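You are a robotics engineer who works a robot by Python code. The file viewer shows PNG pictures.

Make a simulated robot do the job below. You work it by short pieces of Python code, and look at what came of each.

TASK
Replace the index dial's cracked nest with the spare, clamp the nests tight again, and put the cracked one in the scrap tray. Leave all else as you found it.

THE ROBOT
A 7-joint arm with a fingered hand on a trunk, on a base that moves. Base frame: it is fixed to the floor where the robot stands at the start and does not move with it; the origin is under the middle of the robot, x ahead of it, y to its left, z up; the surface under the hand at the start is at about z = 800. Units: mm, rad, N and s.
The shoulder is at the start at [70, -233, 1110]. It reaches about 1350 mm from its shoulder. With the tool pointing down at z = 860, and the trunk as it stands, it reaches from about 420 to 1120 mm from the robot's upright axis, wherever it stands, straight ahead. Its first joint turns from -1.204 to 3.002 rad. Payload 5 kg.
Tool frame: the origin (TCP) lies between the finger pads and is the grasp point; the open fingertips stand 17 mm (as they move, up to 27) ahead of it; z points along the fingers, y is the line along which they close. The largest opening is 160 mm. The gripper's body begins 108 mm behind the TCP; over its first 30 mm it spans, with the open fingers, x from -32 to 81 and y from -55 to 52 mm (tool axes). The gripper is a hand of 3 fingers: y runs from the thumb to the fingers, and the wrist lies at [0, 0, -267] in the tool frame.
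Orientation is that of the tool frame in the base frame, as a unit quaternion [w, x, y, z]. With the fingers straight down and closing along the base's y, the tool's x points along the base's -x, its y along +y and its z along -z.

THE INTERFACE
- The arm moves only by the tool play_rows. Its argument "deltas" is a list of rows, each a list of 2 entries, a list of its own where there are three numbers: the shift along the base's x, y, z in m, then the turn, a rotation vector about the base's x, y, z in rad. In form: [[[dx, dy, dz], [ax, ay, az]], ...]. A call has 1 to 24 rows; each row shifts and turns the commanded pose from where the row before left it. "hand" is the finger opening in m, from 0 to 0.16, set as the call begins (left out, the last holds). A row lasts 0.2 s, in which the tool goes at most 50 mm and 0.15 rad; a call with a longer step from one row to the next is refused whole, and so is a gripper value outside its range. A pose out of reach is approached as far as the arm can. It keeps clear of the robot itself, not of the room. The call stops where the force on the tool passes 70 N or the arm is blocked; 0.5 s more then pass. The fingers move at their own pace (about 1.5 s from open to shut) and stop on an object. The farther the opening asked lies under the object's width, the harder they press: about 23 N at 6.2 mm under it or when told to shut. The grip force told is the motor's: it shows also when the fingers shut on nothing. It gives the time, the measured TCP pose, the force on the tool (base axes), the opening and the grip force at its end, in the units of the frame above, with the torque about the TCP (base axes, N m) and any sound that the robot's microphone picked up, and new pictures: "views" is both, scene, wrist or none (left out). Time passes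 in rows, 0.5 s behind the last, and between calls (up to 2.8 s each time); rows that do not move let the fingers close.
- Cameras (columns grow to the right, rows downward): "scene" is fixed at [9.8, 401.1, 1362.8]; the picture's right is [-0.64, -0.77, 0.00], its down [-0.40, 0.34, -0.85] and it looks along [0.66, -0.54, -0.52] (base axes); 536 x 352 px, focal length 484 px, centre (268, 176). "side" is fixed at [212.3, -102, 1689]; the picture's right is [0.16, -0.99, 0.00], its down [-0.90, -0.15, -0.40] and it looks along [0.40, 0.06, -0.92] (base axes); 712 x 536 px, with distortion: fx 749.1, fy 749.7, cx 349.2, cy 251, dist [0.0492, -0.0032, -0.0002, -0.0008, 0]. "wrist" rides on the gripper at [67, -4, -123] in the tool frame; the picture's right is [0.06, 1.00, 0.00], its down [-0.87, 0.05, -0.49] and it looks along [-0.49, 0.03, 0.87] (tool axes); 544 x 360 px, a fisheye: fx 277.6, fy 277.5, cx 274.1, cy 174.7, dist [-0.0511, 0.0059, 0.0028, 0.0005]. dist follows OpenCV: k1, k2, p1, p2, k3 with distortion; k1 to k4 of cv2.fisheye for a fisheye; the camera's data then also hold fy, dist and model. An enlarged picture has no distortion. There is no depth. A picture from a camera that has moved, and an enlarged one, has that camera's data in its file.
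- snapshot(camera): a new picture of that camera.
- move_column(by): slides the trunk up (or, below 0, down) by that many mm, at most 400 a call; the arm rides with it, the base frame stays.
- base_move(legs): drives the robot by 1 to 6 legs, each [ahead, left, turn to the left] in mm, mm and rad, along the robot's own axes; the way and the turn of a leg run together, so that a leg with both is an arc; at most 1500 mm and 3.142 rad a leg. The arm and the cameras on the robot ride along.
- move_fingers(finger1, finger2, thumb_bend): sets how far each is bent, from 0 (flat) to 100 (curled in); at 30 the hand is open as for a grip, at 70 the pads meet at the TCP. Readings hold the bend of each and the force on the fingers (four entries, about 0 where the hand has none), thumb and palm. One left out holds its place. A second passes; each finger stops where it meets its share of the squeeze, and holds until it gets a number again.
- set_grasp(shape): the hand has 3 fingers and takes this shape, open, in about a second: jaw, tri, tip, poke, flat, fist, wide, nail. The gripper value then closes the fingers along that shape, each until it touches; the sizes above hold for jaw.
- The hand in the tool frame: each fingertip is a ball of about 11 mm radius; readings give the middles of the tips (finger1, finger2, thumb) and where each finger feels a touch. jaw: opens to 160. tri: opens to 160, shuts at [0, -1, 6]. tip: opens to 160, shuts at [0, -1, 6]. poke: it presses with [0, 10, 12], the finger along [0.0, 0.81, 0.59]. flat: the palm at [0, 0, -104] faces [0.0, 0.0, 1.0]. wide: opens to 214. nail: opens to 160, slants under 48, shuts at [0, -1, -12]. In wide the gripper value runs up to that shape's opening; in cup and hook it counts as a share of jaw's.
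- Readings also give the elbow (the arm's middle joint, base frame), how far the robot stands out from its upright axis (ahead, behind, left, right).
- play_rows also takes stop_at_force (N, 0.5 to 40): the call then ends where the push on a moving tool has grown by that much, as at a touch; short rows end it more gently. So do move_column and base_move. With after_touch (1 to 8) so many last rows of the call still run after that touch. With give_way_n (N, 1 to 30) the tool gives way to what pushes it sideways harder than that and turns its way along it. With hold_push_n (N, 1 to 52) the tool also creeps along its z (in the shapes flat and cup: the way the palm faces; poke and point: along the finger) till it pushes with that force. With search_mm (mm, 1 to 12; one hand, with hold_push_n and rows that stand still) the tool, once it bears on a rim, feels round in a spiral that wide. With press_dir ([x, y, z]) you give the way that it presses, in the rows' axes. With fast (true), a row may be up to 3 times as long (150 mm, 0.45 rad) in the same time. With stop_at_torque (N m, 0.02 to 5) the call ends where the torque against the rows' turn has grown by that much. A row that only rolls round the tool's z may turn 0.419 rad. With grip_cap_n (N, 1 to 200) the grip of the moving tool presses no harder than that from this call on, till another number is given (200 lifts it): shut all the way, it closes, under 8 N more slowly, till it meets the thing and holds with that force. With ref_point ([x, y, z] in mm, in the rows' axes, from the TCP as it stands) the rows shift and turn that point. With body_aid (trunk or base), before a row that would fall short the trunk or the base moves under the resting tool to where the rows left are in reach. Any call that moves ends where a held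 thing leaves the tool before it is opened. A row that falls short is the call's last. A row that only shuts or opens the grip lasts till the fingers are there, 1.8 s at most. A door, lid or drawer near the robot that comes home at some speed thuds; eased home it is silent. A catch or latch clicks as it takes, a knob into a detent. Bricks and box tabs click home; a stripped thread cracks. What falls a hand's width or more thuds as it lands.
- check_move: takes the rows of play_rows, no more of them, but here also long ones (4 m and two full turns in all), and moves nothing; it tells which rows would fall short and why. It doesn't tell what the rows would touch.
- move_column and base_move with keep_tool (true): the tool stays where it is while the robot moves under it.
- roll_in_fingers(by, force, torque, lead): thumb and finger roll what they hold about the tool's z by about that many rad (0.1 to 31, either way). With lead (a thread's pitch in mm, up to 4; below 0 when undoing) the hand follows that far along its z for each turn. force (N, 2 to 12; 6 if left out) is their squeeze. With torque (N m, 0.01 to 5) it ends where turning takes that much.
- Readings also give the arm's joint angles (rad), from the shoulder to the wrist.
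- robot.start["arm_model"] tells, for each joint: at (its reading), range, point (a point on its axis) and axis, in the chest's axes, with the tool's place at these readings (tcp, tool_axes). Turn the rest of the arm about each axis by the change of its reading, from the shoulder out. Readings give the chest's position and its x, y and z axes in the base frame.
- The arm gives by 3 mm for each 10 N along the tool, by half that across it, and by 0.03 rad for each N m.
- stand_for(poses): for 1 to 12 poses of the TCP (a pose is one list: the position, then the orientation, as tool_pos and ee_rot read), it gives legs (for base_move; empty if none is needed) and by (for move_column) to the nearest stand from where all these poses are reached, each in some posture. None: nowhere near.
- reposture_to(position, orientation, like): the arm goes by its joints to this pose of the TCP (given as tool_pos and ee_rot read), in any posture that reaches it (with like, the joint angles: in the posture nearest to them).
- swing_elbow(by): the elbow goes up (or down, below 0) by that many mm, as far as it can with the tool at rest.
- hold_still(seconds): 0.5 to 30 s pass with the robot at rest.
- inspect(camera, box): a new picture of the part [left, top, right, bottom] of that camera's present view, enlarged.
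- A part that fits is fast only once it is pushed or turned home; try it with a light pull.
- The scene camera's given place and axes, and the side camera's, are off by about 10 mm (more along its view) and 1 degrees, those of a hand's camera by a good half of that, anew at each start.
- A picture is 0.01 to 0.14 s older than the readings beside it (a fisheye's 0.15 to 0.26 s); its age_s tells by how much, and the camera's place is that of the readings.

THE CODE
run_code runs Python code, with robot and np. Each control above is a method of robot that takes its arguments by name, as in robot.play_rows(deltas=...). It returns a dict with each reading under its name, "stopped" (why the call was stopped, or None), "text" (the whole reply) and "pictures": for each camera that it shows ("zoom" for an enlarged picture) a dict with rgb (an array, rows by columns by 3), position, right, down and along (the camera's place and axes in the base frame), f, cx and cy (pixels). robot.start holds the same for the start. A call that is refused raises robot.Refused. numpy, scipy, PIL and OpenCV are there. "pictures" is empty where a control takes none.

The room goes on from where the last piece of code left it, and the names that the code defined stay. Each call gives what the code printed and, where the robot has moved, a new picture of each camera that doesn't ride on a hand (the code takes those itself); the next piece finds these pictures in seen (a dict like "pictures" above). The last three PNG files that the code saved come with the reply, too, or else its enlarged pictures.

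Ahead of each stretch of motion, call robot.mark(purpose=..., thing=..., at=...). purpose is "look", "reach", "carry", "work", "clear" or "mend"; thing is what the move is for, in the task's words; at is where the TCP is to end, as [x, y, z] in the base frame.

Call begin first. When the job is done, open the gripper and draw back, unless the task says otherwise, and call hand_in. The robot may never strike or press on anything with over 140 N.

Request:
begin()

```text
The code runs in /workdir/runs/start0.
t: 0.0
tool_pos: [631.2, -290.1, 994.8]
ee_rot: [-0.001, 0.001, 1.0, 0.0]
ft_force: [-0.5, -0.6, -0.1]
ft_torque: [0.01, -0.02, 0.02]
width: 159.9
grip_force: 0.1
shape: jaw
bend: [30.0, 30.0, 30.0]
finger forces: [0.0, 0.0, 0.0, 0.1, 0.1, 0.0]
fingertips: [[15.1, 90.1, 6.9], [-15.0, 89.7, 6.7], [-0.2, -92.4, 4.6]]
joint angles: [2.335, 0.846, -2.023, 2.098, -1.461, 0.489, 1.162]
elbow: [369.7, -629.8, 1373.9]
trunk travel left (down, up): [-500.0, 440.0]
robot x, y, heading: [2.1, 2.2, -0.004]
stands out: [693.0, 280.0, 280.0, 730.0]
chest position: [2.9, -4.7, 1110.4]
chest axes: [[1.0, 0.0, -0.0036], [0.0, 1.0, 0.0044], [0.0036, -0.0044, 1.0]]
at 0 s; pictures: scene, side
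```

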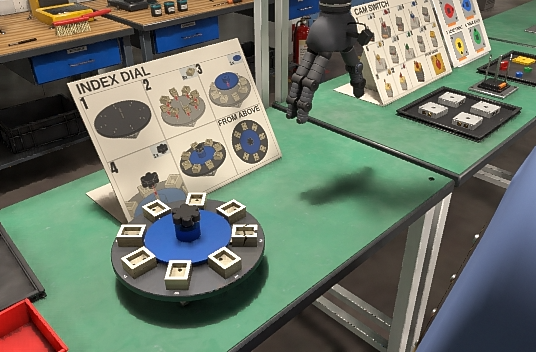

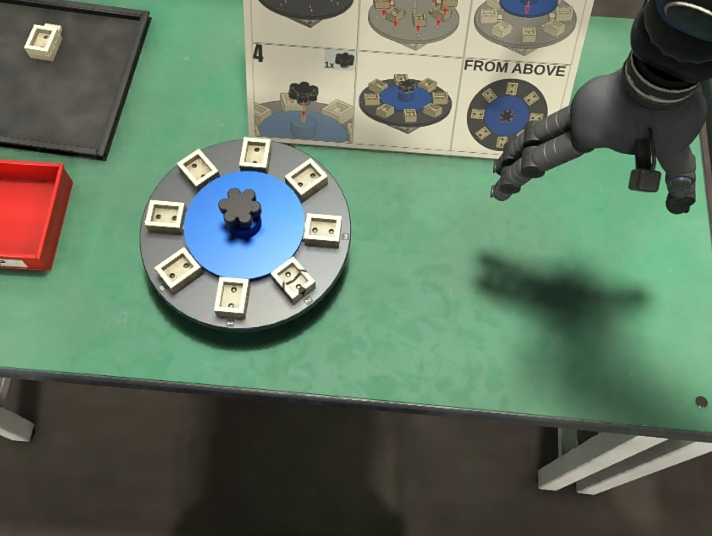

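```python
import numpy as np, cv2
from PIL import Image
print(robot.start.keys())
print(robot.start['arm_model'])
def save(p,name):
    Image.fromarray(p['rgb']).save(name)
r=robot.inspect(camera='scene',box=[60,30,290,230]); print(r['pictures'].keys()); save(r['pictures']['zoom'],'a.png')
print({k:v for k,v in r['pictures']['zoom'].items() if k!='rgb'}, r['pictures']['zoom']['rgb'].shape)
r=robot.inspect(camera='side',box=[130,120,370,350]); save(r['pictures']['zoom'],'b.png')
r=robot.inspect(camera='scene',box=[100,170,280,320]); save(r['pictures']['zoom'],'c.png')
```

```text
dict_keys(['stopped', 'text', 't', 'tool_pos', 'ee_rot', 'ft_force', 'ft_torque', 'width', 'grip_force', 'shape', 'bend', 'finger forces', 'fingertips', 'joint angles', 'elbow', 'trunk travel left (down, up)', 'robot x, y, heading', 'stands out', 'chest position', 'chest axes', 'pictures', 'arm_model'])
{'at': [2.33595, 0.84701, -2.02249, 2.09701, -1.46119, 0.48904, 1.16291], 'range': [[-1.15192, 2.96706], [-0.40143, 2.56563], [-2.56563, 2.56563], [0.03491, 2.51327], [-1.46608, 1.46608], [-2.00713, 2.00713], [-3.00197, 3.00197]], 'point': [[66.0, -140.4, 1.4], [66.0, -228.3, 1.8], [146.1, -354.2, 79.9], [363.0, -625.5, 268.0], [581.0, -260.6, 243.0], [622.2, -278.8, 160.3], [622.5, -279.2, 105.3]], 'axis': [[0.0, -1.0, 0.0044], [0.6952, -0.0032, -0.7188], [0.476, -0.7473, 0.4637], [-0.3904, 0.2929, 0.8728], [0.8074, -0.3466, 0.4775], [0.397, 0.9178, -0.005], [0.0061, -0.0081, -0.9999]], 'slides': [False, False, False, False, False, False, False], 'tcp': [623.8, -281.0, -106.5], 'tool_axes': [[-1.0, 0.0004, -0.0061], [0.0004, 1.0, -0.0081], [0.0061, -0.0081, -0.9999]]}
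dict_keys(['zoom'])
{'position': array([   9.8,  401.1, 1362.8]), 'right': array([-0.6383, -0.7698,  0.    ]), 'down': array([-0.4041,  0.335 , -0.8512]), 'along': array([ 0.6552, -0.5433, -0.5249]), 'f': 851.1, 'cx': 431.7, 'cy': 257.0, 'age_s': 0.043} (352, 536, 3)
at 0 s; pictures: a.png, b.png, c.png
```

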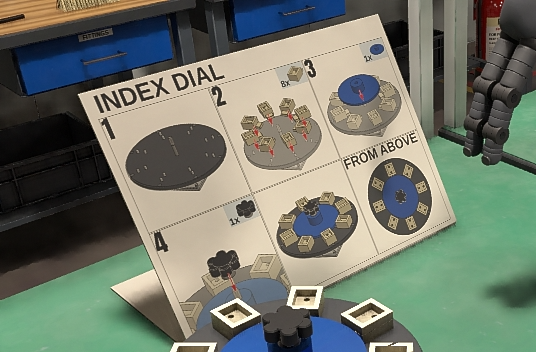

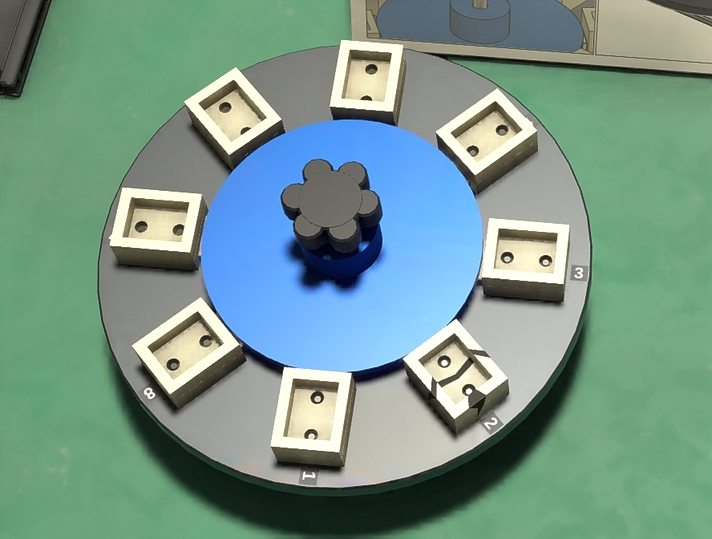

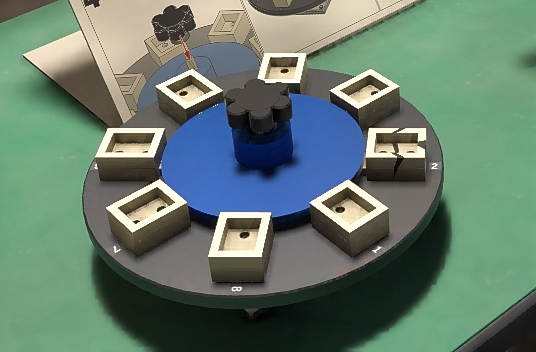

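```python
def zoom(cam,box,name,scale=1):
    r=robot.inspect(camera=cam,box=box); p=r['pictures']['zoom']
    im=Image.fromarray(p['rgb'])
    if scale!=1: im=im.resize((int(im.width*scale),int(im.height*scale)),Image.LANCZOS)
    im.save(name); return p
zoom('side',[350,0,600,150],'a.png',1.5)
zoom('side',[240,0,400,150],'b.png',1.5)
zoom('side',[0,0,110,85],'c.png',1.5)
```

```text
at 0 s; pictures: a.png, b.png, c.png
```

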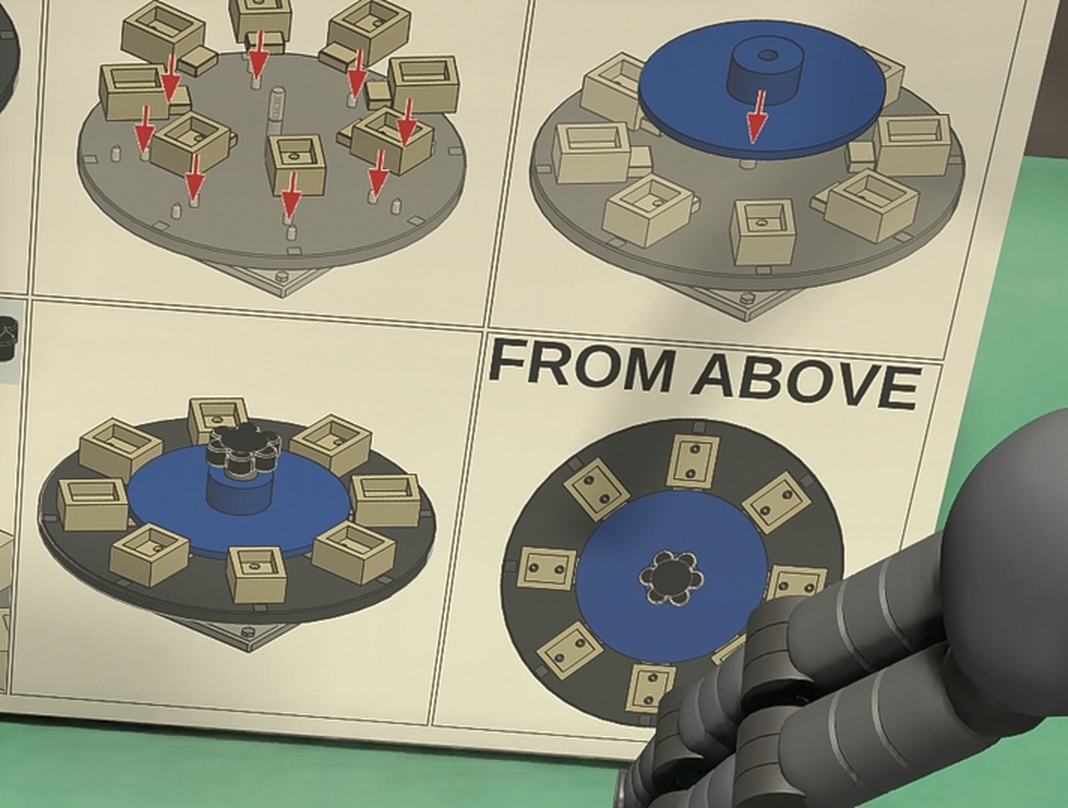

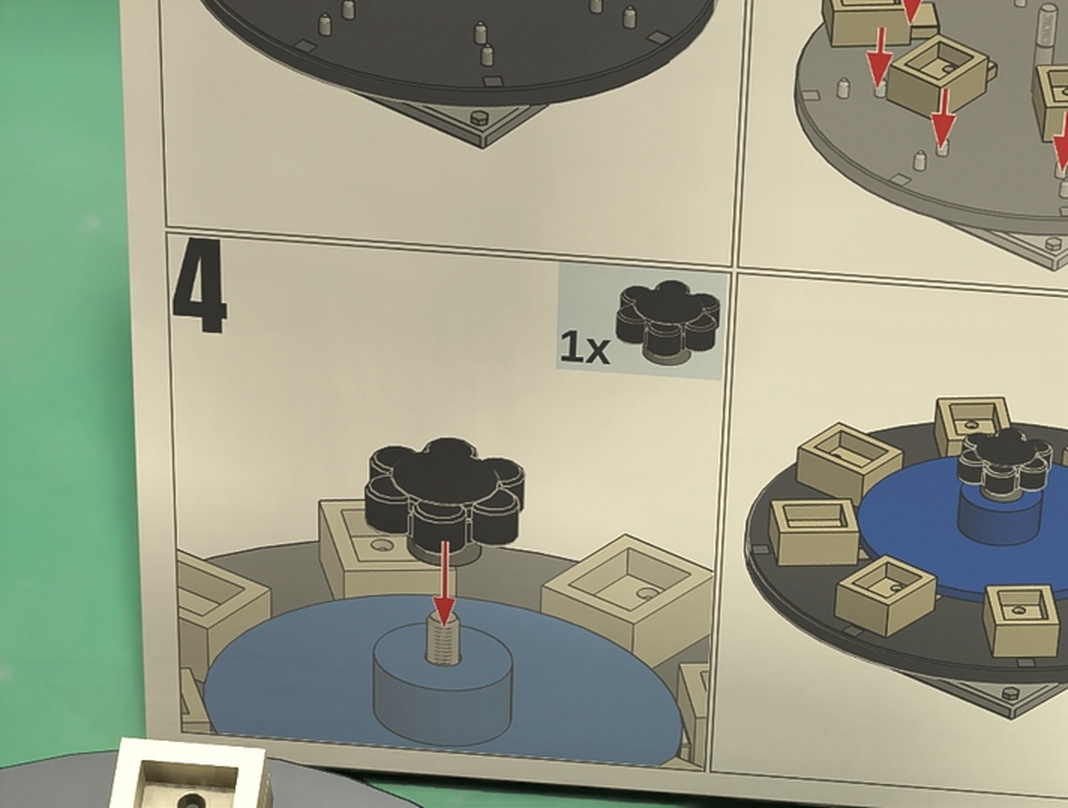

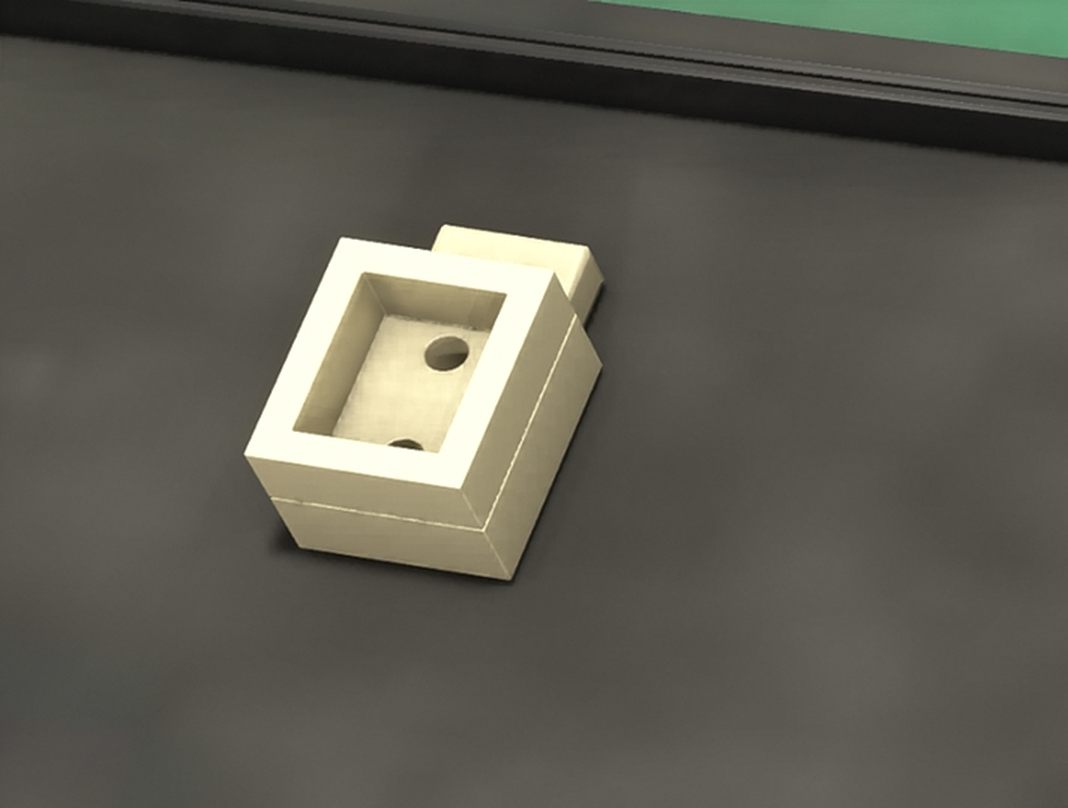

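```python
zoom('scene',[135,55,260,140],'a.png',2)
zoom('scene',[85,85,185,150],'b.png',2)
zoom('scene',[110,125,235,210],'c.png',2)
```

```text
at 0 s; pictures: a.png, b.png, c.png
```

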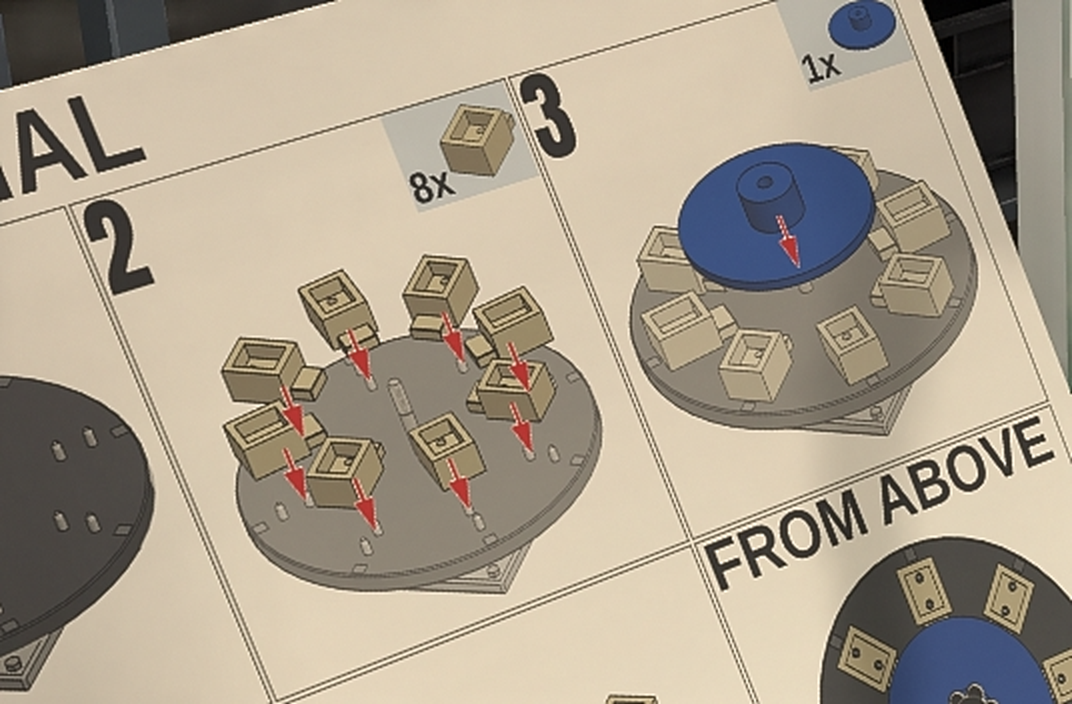

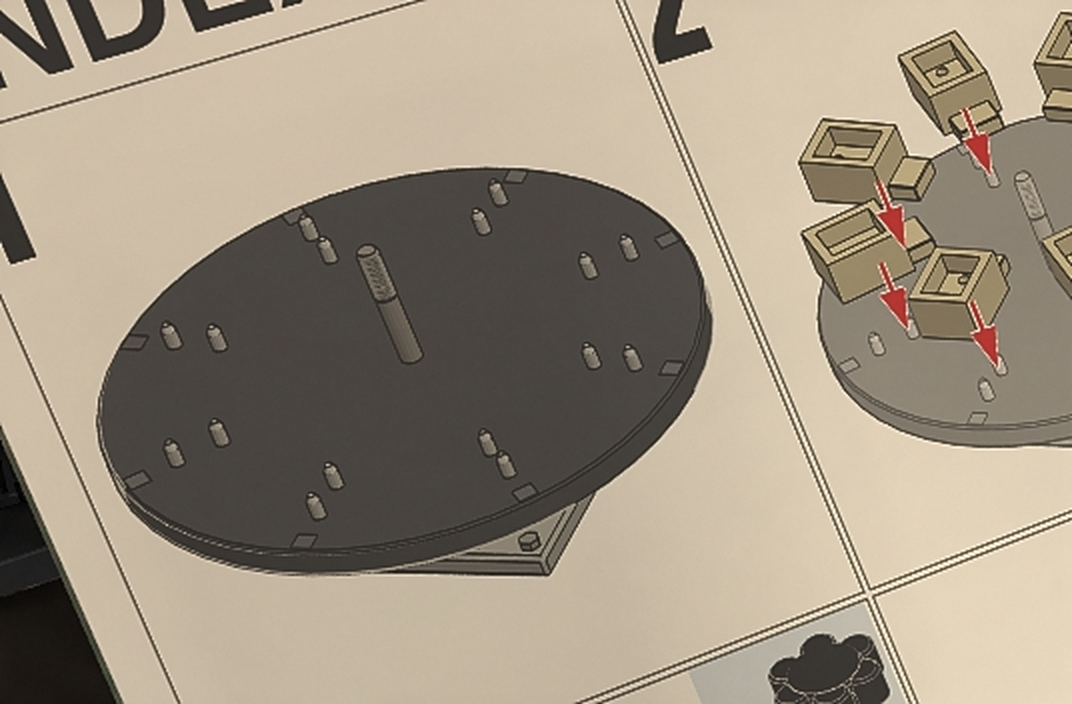

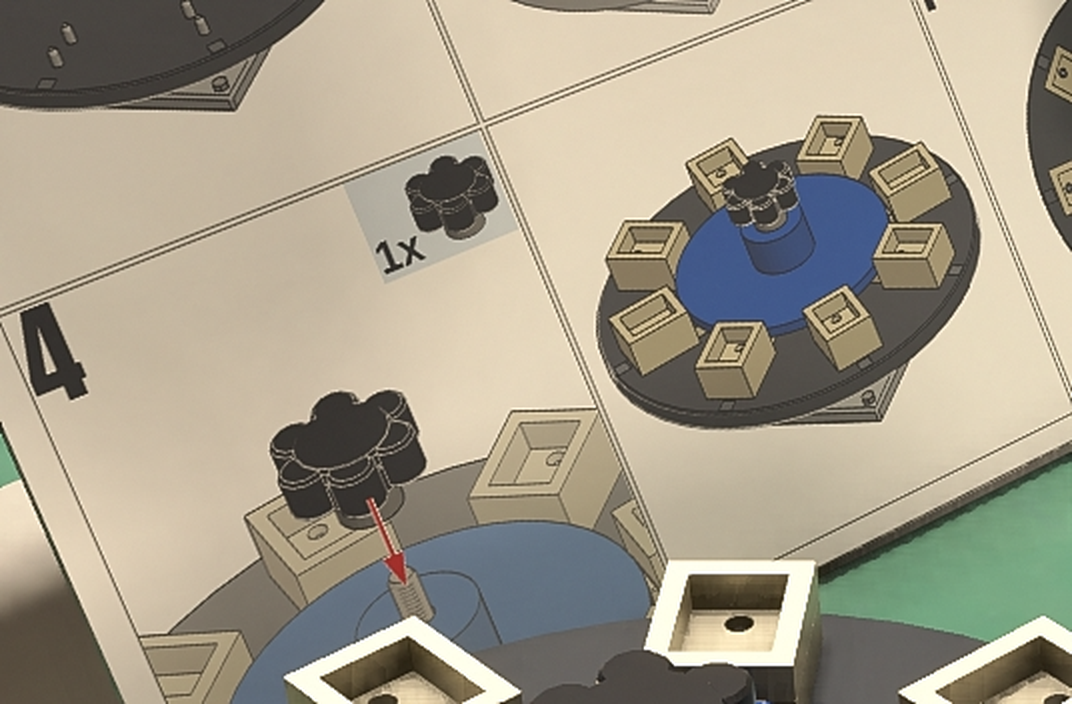

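```python
Z={}
Z['s1']=zoom('side',[185,150,355,330],'a.png',1.5)
Z['c1']=zoom('scene',[160,185,272,295],'b.png',2)
Z['c2']=zoom('scene',[160,195,220,250],'c.png',2)
for k,p in Z.items(): print(k,{a:b for a,b in p.items() if a!='rgb'},p['rgb'].shape)
print({k:v for k,v in robot.start['pictures']['side'].items() if k!='rgb'})
```

```text
s1 {'position': array([ 212.3, -102. , 1689. ]), 'right': array([ 0.1587, -0.9873,  0.    ]), 'down': array([-0.9041, -0.1453, -0.4018]), 'along': array([ 0.3967,  0.0638, -0.9157]), 'f': 2245.4, 'cx': 592.5, 'cy': 302.2, 'age_s': 0.047} (539, 712, 3)
c1 {'position': array([   9.8,  401.1, 1362.8]), 'right': array([-0.6383, -0.7698,  0.    ]), 'down': array([-0.4041,  0.335 , -0.8512]), 'along': array([ 0.6552, -0.5433, -0.5249]), 'f': 1547.4, 'cx': 434.4, 'cy': -28.8, 'age_s': 0.043} (352, 536, 3)
c2 {'position': array([   9.8,  401.1, 1362.8]), 'right': array([-0.6383, -0.7698,  0.    ]), 'down': array([-0.4041,  0.335 , -0.8512]), 'along': array([ 0.6552, -0.5433, -0.5249]), 'f': 3094.8, 'cx': 767.2, 'cy': -121.6, 'age_s': 0.043} (352, 536, 3)
{'position': array([ 212.3, -102. , 1689. ]), 'right': array([ 0.1587, -0.9873,  0.    ]), 'down': array([-0.9041, -0.1453, -0.4018]), 'along': array([ 0.3967,  0.0638, -0.9157]), 'f': 749.1, 'cx': 349.2, 'cy': 251.0, 'fy': 749.7, 'dist': array([ 0.0492, -0.0032, -0.0002, -0.0008,  0.    ]), 'model': 'radial', 'age_s': 0.047}
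at 0 s; pictures: a.png, b.png, c.png
```

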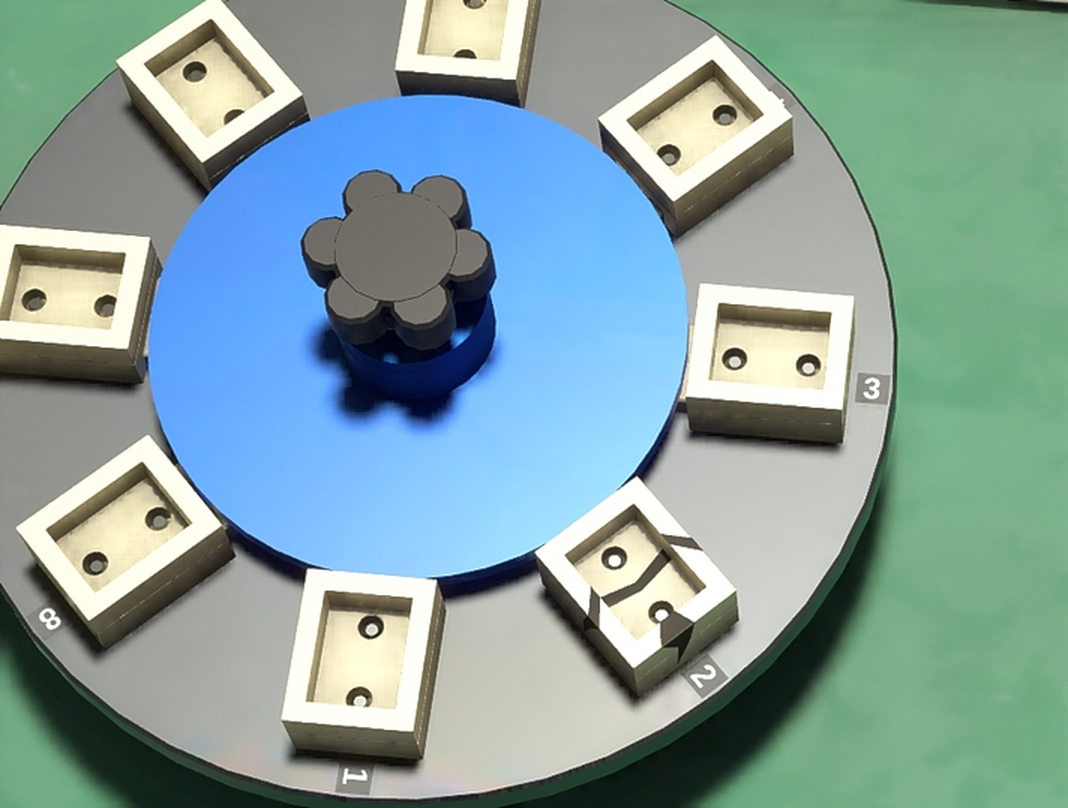

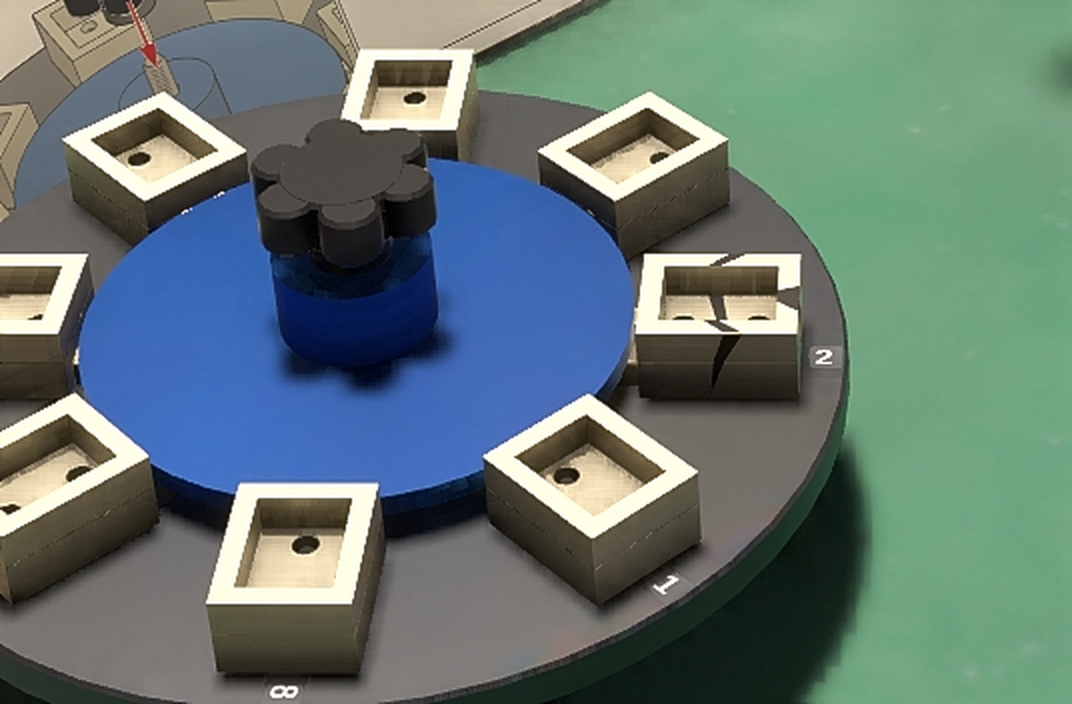

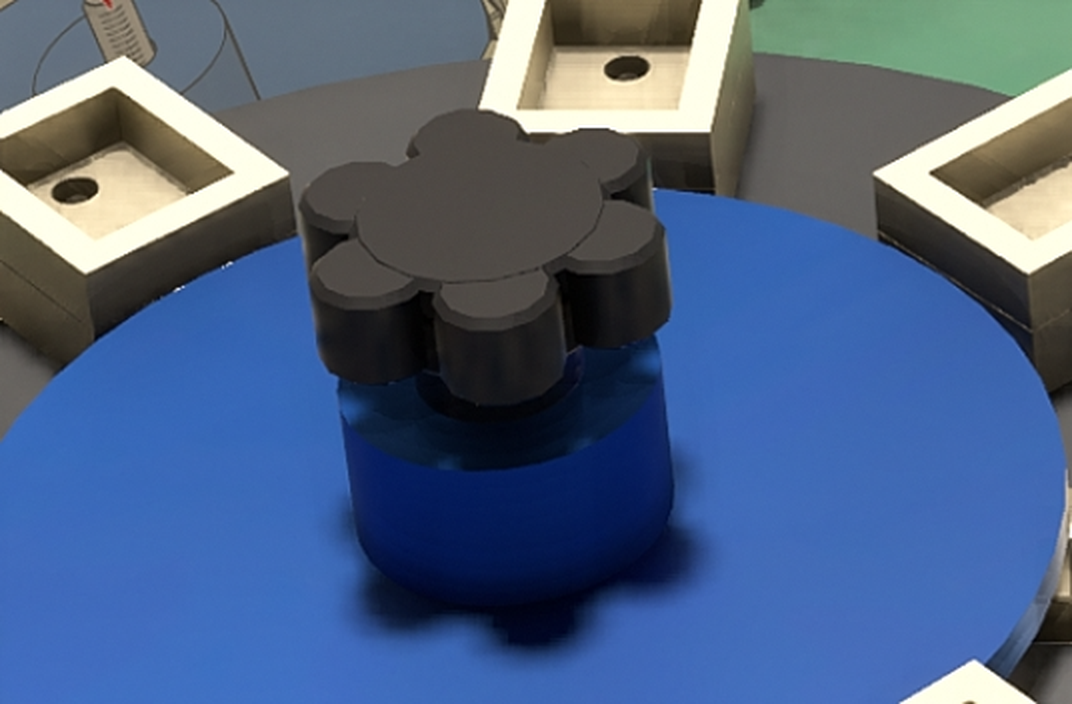

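```python
from scipy.optimize import least_squares
from scipy.spatial.transform import Rotation as Rot
def camR(p):
    R=np.array([p['right'],p['down'],p['along']],float)
    u,s,vt=np.linalg.svd(R); return u@vt
def ray(p,uv,s=1):
    u=(uv[0])/s; v=(uv[1])/s
    d=camR(p).T@np.array([(u-p['cx'])/p['f'],(v-p['cy'])/p['f'],1.]); return np.array(p['position'],float),d/np.linalg.norm(d)
def onz(p,uv,z,s=1):
    o,d=ray(p,uv,s); return o+d*(z-o[2])/d[2]
def tri(rs):
    A=np.zeros((3,3));b=np.zeros(3)
    for o,d in rs:
        M=np.eye(3)-np.outer(d,d);A+=M;b+=M@o
    x=np.linalg.solve(A,b); return x,[np.linalg.norm(np.cross(x-o,d)) for o,d in rs]
def proj(p,X,s=1):
    c=(np.atleast_2d(X)-p['position'])@camR(p).T
    return np.c_[c[:,0]/c[:,2]*p['f']+p['cx'],c[:,1]/c[:,2]*p['f']+p['cy']]*s
pairs={'2il':((535,551),(636,333)),'2ir':((638,477),(645,254)),'2or':((736,587),(801,254)),'2ol':((634,665),(800,334)),
'1il':((307,568),(484,456)),'1ir':((436,579),(589,394)),'1or':((418,734),(698,471)),'1ol':((282,720),(593,538)),
'3il':((688,396),(616,201)),'3ir':((700,283),(538,152)),'3or':((853,294),(650,92)),'3ol':((843,411),(727,138)),
'8il':((150,435),(239,483)),'8ir':((224,524),(379,483)),'8or':((97,617),(364,603)),'8ol':((17,526),(206,603)),
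'knobtop':((395,247),(340,165)),'2bot':((640,696),(800,398))}
P={}
for k,(a,b) in pairs.items():
    x,e=tri([ray(Z['s1'],a,1.5),ray(Z['c1'],b,2)]);P[k]=x;print(k,x.round(1),np.round(e,1))
for n in '2138':
    print(n,np.linalg.norm(P[n+'il']-P[n+'ir']),np.linalg.norm(P[n+'ol']-P[n+'or']),np.linalg.norm(P[n+'il']-P[n+'ol']),np.linalg.norm(P[n+'ir']-P[n+'or']))
# hand
print(robot.start['tool_pos'],robot.start['ee_rot'],robot.start['fingertips'])
Z['hs']=zoom('side',[470,100,712,240],'a.png',1.5)
Z['hc']=zoom('scene',[270,40,390,135],'b.png',2)
w=robot.snapshot(camera='wrist')['pictures']['wrist']; print({a:b for a,b in w.items() if a!='rgb'})
Image.fromarray(w['rgb']).resize((1088,720),Image.LANCZOS).save('c.png')
```

```text
2il [531.3  45.5 855.8] [1.3 1.3]
2ir [557.7  22.8 854.6] [1.7 1.7]
2or [530.4  -9.  855.2] [1.8 1.8]
2ol [503.7  13.2 856.1] [1.3 1.3]
1il [515.6 103.6 857.4] [0.5 0.5]
1ir [518.7  69.5 856.6] [1. 1.]
1or [476.5  65.6 856.9] [2.2 2.2]
1ol [473.1 100.4 858.5] [1.1 1.1]
3il [583.9  14.  853.3] [1.5 1.5]
3ir [618.3  16.8 852.4] [1.1 1.1]
3or [622.  -25.5 852.4] [1.4 1.4]
3ol [587.  -28.1 853.4] [2.4 2.4]
8il [546.8 154.4 856.4] [0.2 0.2]
8ir [524.5 128.4 856.8] [0.3 0.3]
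8or [491.8 154.  857.9] [0.9 0.9]
8ol [514.2 182.  858.1] [0.3 0.3]
knobtop [594.7  92.  895.8] [0.7 0.7]
2bot [503.2  13.2 834.7] [1.8 1.8]
2 34.79749061957715 34.742128994566336 42.47740030412249 41.96585150728676
1 34.20089560388709 34.97723783539831 42.64134045683888 42.412128595224836
3 34.57609197598331 35.17368103578944 42.122041588190385 42.4500603186025
8 34.23246145010434 35.79337290526763 42.7828715774619 41.547187148657706
[631.2, -290.1, 994.8] [-0.001, 0.001, 1.0, 0.0] [[15.1, 90.1, 6.9], [-15.0, 89.7, 6.7], [-0.2, -92.4, 4.6]]
{'position': array([ 563.6, -294.9, 1118.5]), 'right': array([-0.0613,  0.9981,  0.0021]), 'down': array([0.8693, 0.0523, 0.4914]), 'along': array([ 0.4904,  0.032 , -0.8709]), 'f': 277.6, 'cx': 274.1, 'cy': 174.7, 'fy': 277.5, 'dist': array([-0.0511,  0.0059,  0.0028,  0.0005]), 'model': 'fisheye', 'age_s': 0.169}
at 0 s; pictures: a.png, b.png, c.png
```

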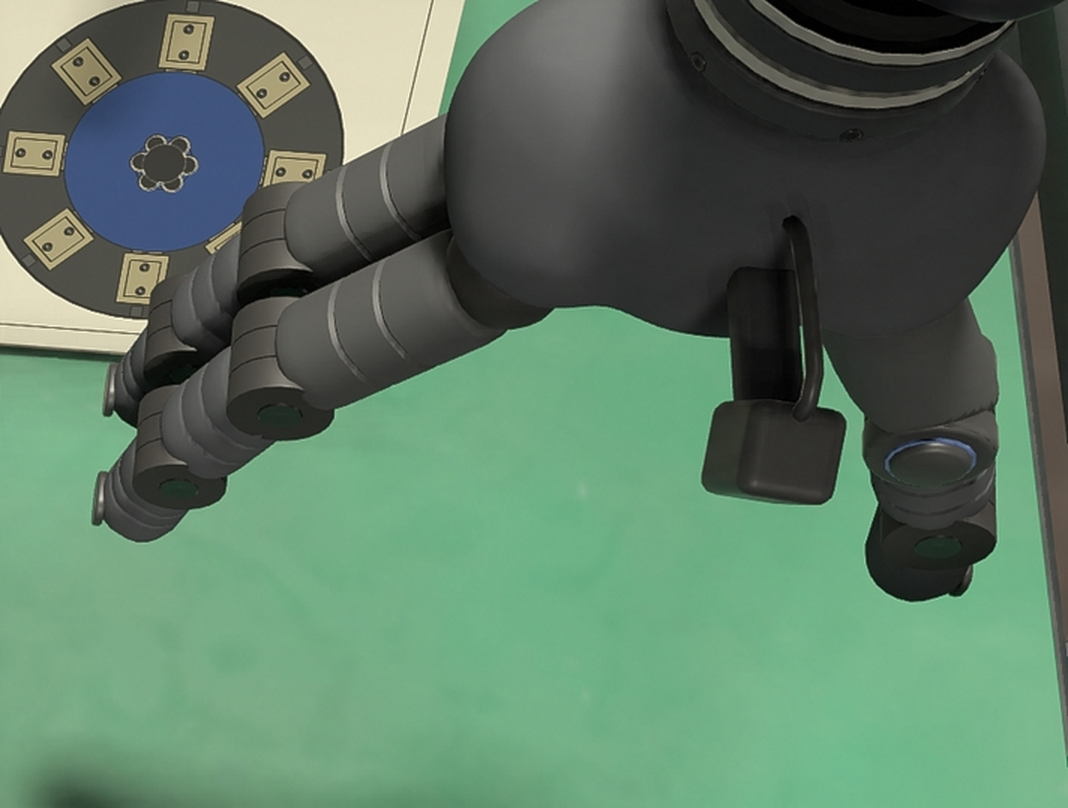

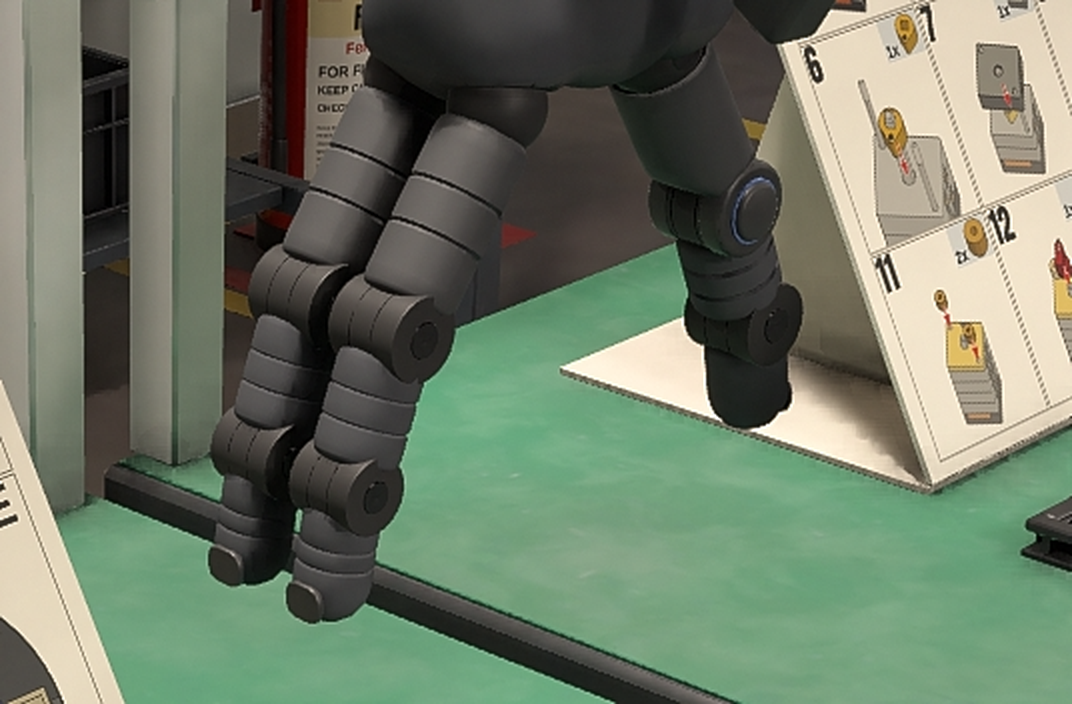

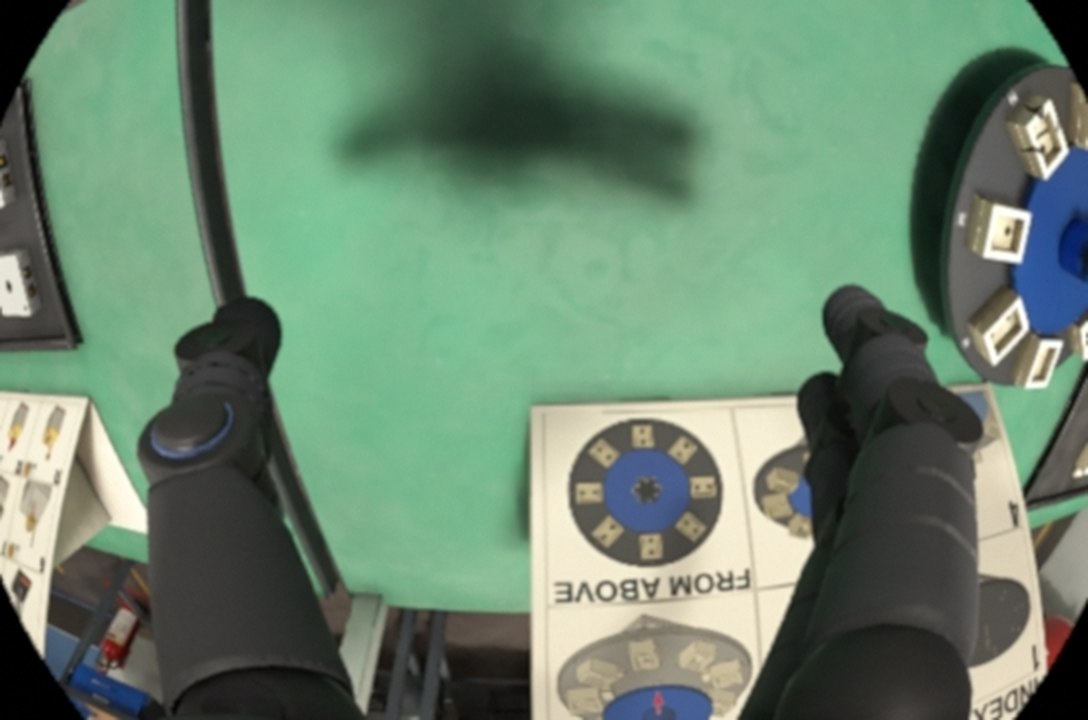

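```python
Z['w0']=zoom('wrist',[450,20,544,200],'a.png',2)
print({a:b for a,b in Z['w0'].items() if a!='rgb'},Z['w0']['rgb'].shape)
Z['tray']=zoom('side',[0,150,110,280],'b.png',1.5)
Z['s0']=zoom('side',[135,130,360,335],'c.png',1.5)
Z['c0']=zoom('scene',[105,185,272,305],'d.png',2)
Z['sp']=zoom('side',[0,0,110,85],'e.png',1.5)
Image.open('b.png').save('b.png');Image.open('a.png').save('a.png');Image.open('d.png').save('d.png')
```

```text
{'position': array([ 563.6, -294.9, 1118.5]), 'right': array([-0.0613,  0.9981,  0.0021]), 'down': array([0.8693, 0.0523, 0.4914]), 'along': array([ 0.4904,  0.032 , -0.8709]), 'f': 236.9, 'cx': 35.8, 'cy': 507.8, 'age_s': 0.169} (544, 544, 3)
at 0 s; pictures: b.png, a.png, d.png
```

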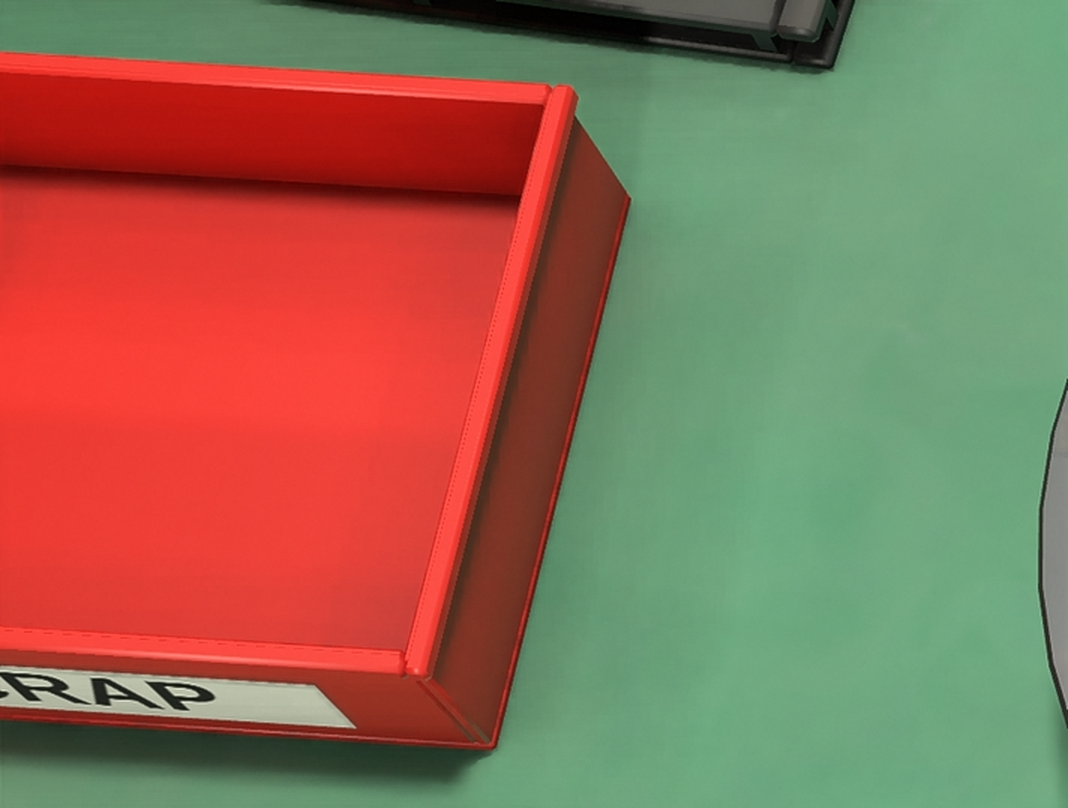

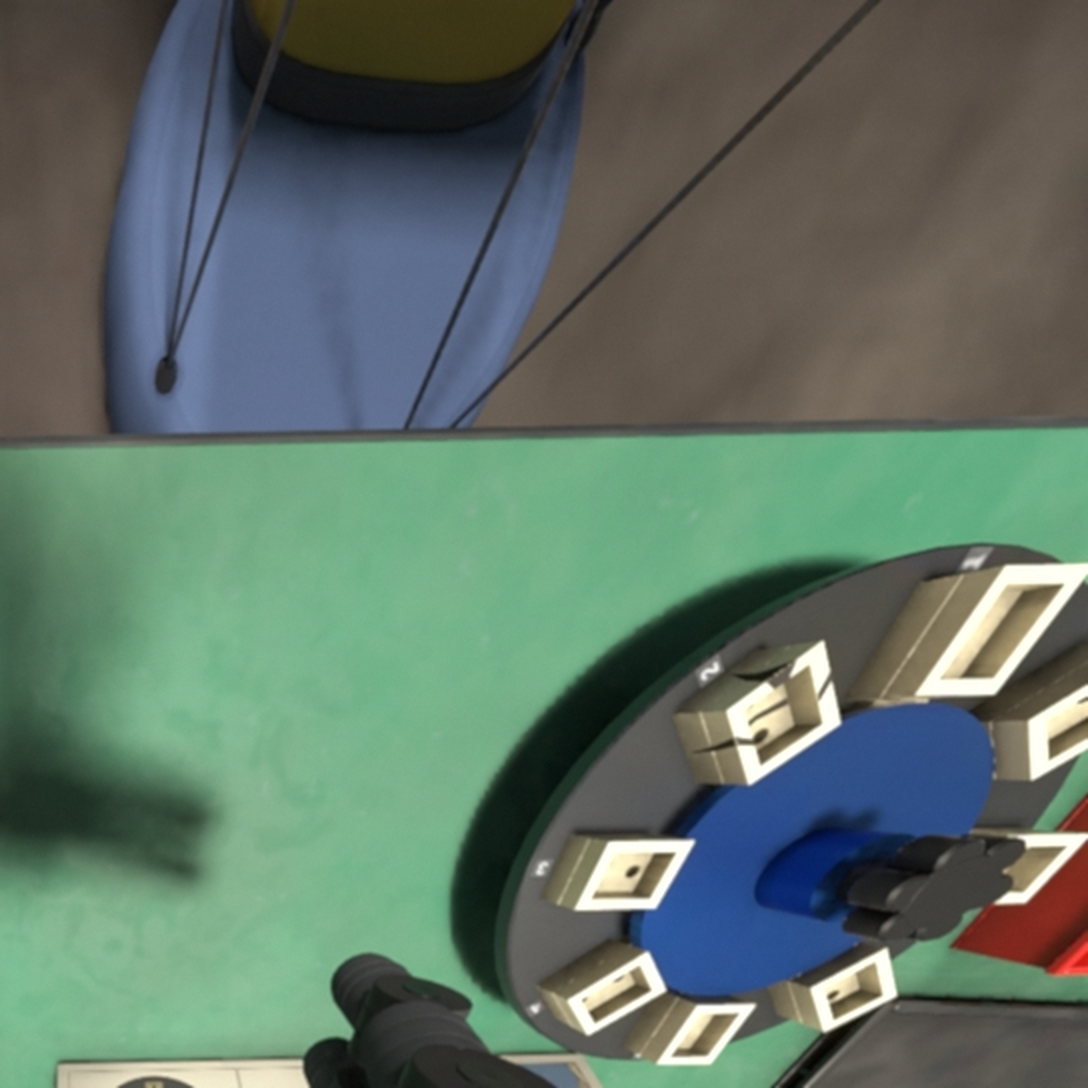

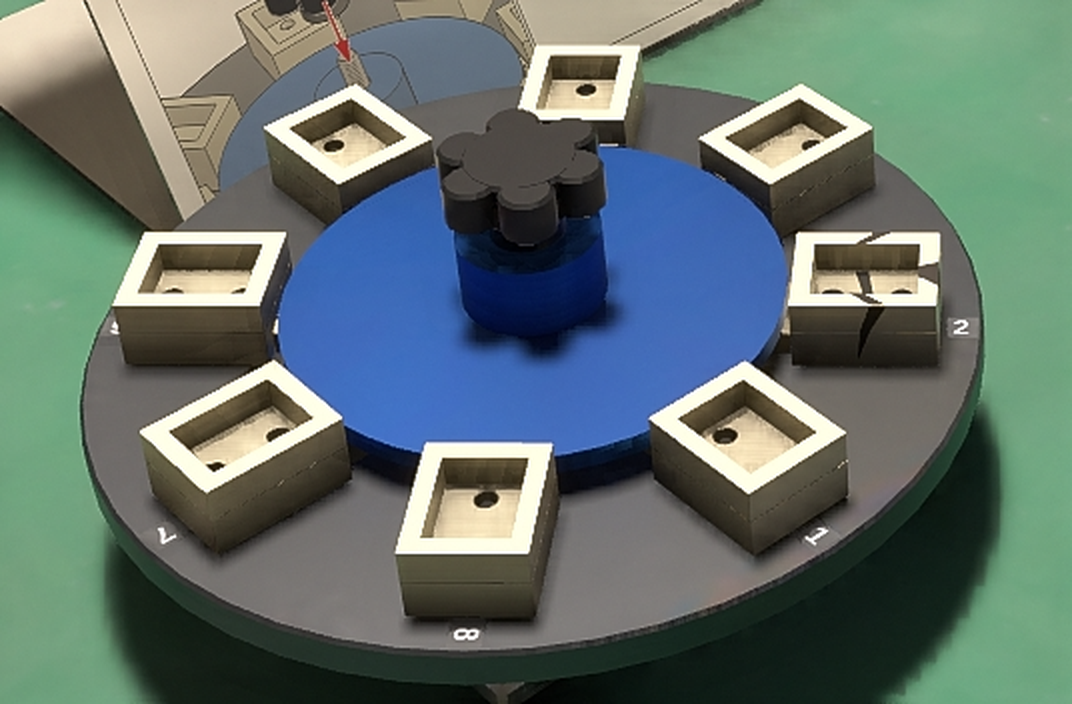

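```python
from scipy.ndimage import map_coordinates, gaussian_filter
def q2R(q): return Rot.from_quat([q[1],q[2],q[3],q[0]]).as_matrix()
# corrected camera: corr = (dpos in cam axes, rotvec in cam axes)
def cproj(p,corr,X):
    R=camR(p); c=(np.atleast_2d(X)-p['position'])@R.T-corr[:3]
    c=c@Rot.from_rotvec(corr[3:6]).as_matrix()
    return np.c_[c[:,0]/c[:,2]*p['f']+p['cx'],c[:,1]/c[:,2]*p['f']+p['cy']]
def cray(p,corr,uv,s=1):
    R=camR(p); d=np.array([(uv[0]/s-p['cx'])/p['f'],(uv[1]/s-p['cy'])/p['f'],1.])
    d=R.T@(Rot.from_rotvec(corr[3:6]).as_matrix()@d)
    return np.array(p['position'],float)+R.T@corr[:3], d/np.linalg.norm(d)
def conz(p,corr,uv,z,s=1):
    o,d=cray(p,corr,uv,s); return o+d*(z-o[2])/d[2]
def nest_pt(D,k,a,b,dz=0):
    # D: cx,cy,zt,phi,rin,rout,hw,t ; a radial, b tangential (ccw +)
    th=D[3]+(k-2)*np.pi/4; e=np.array([np.cos(th),np.sin(th),0]); n=np.array([-np.sin(th),np.cos(th),0])
    return np.array([D[0],D[1],D[2]+dz])+np.multiply.outer(a,e)+np.multiply.outer(b,n)
def corner(D,name):
    k=int(name[0]); a=D[4] if name[1]=='i' else D[5]; b=D[6] if name[2]=='r' else -D[6]
    return nest_pt(D,k,a,b)
obs=[]
for k,(a,b) in pairs.items():
    if k[0].isdigit() and k!='2bot':
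        obs.append(('s1','side',k,np.array(a)/1.5)); obs.append(('c1','scene',k,np.array(b)/2))
for k,a in {'2or':(724,710),'2ol':(823,641),'2il':(840,724),'2ir':(750,785),'3ol':(607,840),'3il':(695,840),'3ir':(655,909),'3or':(574,911),
 '4ol':(570,996),'4il':(647,951),'4ir':(666,990),'4or':(586,1035),'1or':(1003,565),'1ir':(916,695),'1il':(995,695),'5or':(712,1064),'5ol':(657,1063),'5il':(699,1003),'5ir':(756,1003)}.items():
    obs.append(('w0','wrist',k,np.array(a)/2))
# fingertip centres
R0=q2R(robot.start['ee_rot']); tips=np.array(robot.start['tool_pos'])+np.array(robot.start['fingertips'])@R0.T
print(tips, proj(Z['hs'],tips,1.5), proj(Z['hc'],tips,2))
tipobs=[('hs','side',0,np.array([140,505])/1.5),('hs','side',2,np.array([912,558])/1.5),('hc','scene',0,np.array([331,584])/2),('hc','scene',1,np.array([252,548])/2),('hc','scene',2,np.array([747,392])/2)]
sig={'side':np.r_[7,7,10,[.012]*3],'scene':np.r_[7,7,10,[.012]*3],'wrist':np.r_[4,4,5,[.007]*3]}
def unpack(x): return x[:8],{'side':x[8:14],'scene':x[14:20],'wrist':x[20:26]}
def res(x):
    D,C=unpack(x); r=[]
    for im,cam,k,uv in obs: r+=list((cproj(Z[im],C[cam],corner(D,k))[0]-uv)/0.8)
    for im,cam,i,uv in tipobs: r+=list((cproj(Z[im],C[cam],tips[i])[0]-uv)/5)
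    for c in C: r+=list(C[c]/sig[c])
    r.append(D[7]-5)
    return np.array(r)
x0=np.r_[595,92,855,np.radians(229.3),77,119,17.3,5,np.zeros(18)]
s=least_squares(res,x0,loss='soft_l1'); X=s.x; D,C=unpack(X)
np.set_printoptions(suppress=True,precision=3,linewidth=160)
print(D,np.degrees(D[3]),C); print(res(X).round(1))
print(np.sqrt(np.diag(np.linalg.inv(s.jac.T@s.jac))))
```

```text
[[ 616.26646007 -199.96996646  987.93003354]
 [ 646.36593967 -200.43016594  988.06983406]
 [ 631.20599959 -382.500206    990.199794  ]] [[138.38764119 472.79081459]
 [150.21096216 364.19334548]
 [921.38217382 521.37377761]] [[370.80217539 512.14367197]
 [292.73504438 475.25283507]
 [796.32329243 323.25289415]]
[590.438  86.167 876.346   4.002  75.018 116.618  16.973   5.   ] 229.28991936370173 {'side': array([-0.678, -1.936,  0.234,  0.005,  0.003, -0.007]), 'scene': array([ 3.859, -9.134, -8.459,  0.01 ,  0.005,  0.01 ]), 'wrist': array([-1.398, -1.135, -4.235,  0.011, -0.004,  0.001])}
[ 0.3  0.5  0.2  0.2 -0.1 -1.4  0.4  0.   0.7  1.1  0.1  0.1 -0.2  1.6 -1.5 -0.3  1.5 -0.1 -0.4  0.   1.9  0.   0.5 -0.5 -2.7 -3.3  1.3 -0.   0.6 -1.3  0.1
  0.  -1.7  0.  -0.3  0.1  0.3 -0.3 -0.7 -0.8  0.5  1.2 -0.7  0.2 -1.2 -1.5  0.6  1.1 -0.5 -1.1  0.3 -0.1 -0.2  0.6  0.2  0.  -4.5  2.2 -6.7  0.1  0.8  0.3
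  0.3 -0.   0.8  0.6 -0.4 -0.2  0.  -0.5 -1.1 -0.1  1.2  0.7 -0.3 -0.2 -0.2 -0.6  0.4 -1.1 -1.6  2.2  0.4 -0.   0.1 -0.1  1.3 -0.3  1.2  0.6 -0.9 -0.  -0.
 -1.  -0.4 -0.6 -0.3  0.4 -0.7  1.   0.5  0.5 -0.8 -0.2  0.5 -0.   0.1 -0.   0.3 -0.1  0.6 -0.3 -0.1 -0.3  0.   0.4  0.2 -0.6  0.6 -1.3 -0.8  0.8  0.4  0.9
 -0.3 -0.3 -0.8  1.5 -0.6  0.1  0. ]
[2.729 3.105 2.695 0.005 0.636 0.986 0.165 1.    4.547 4.859 6.241 0.006 0.005 0.005 4.949 3.675 8.064 0.003 0.005 0.004 2.018 2.201 2.991 0.003 0.004 0.005]
at 0 s; pictures: none, as the robot has not moved
```

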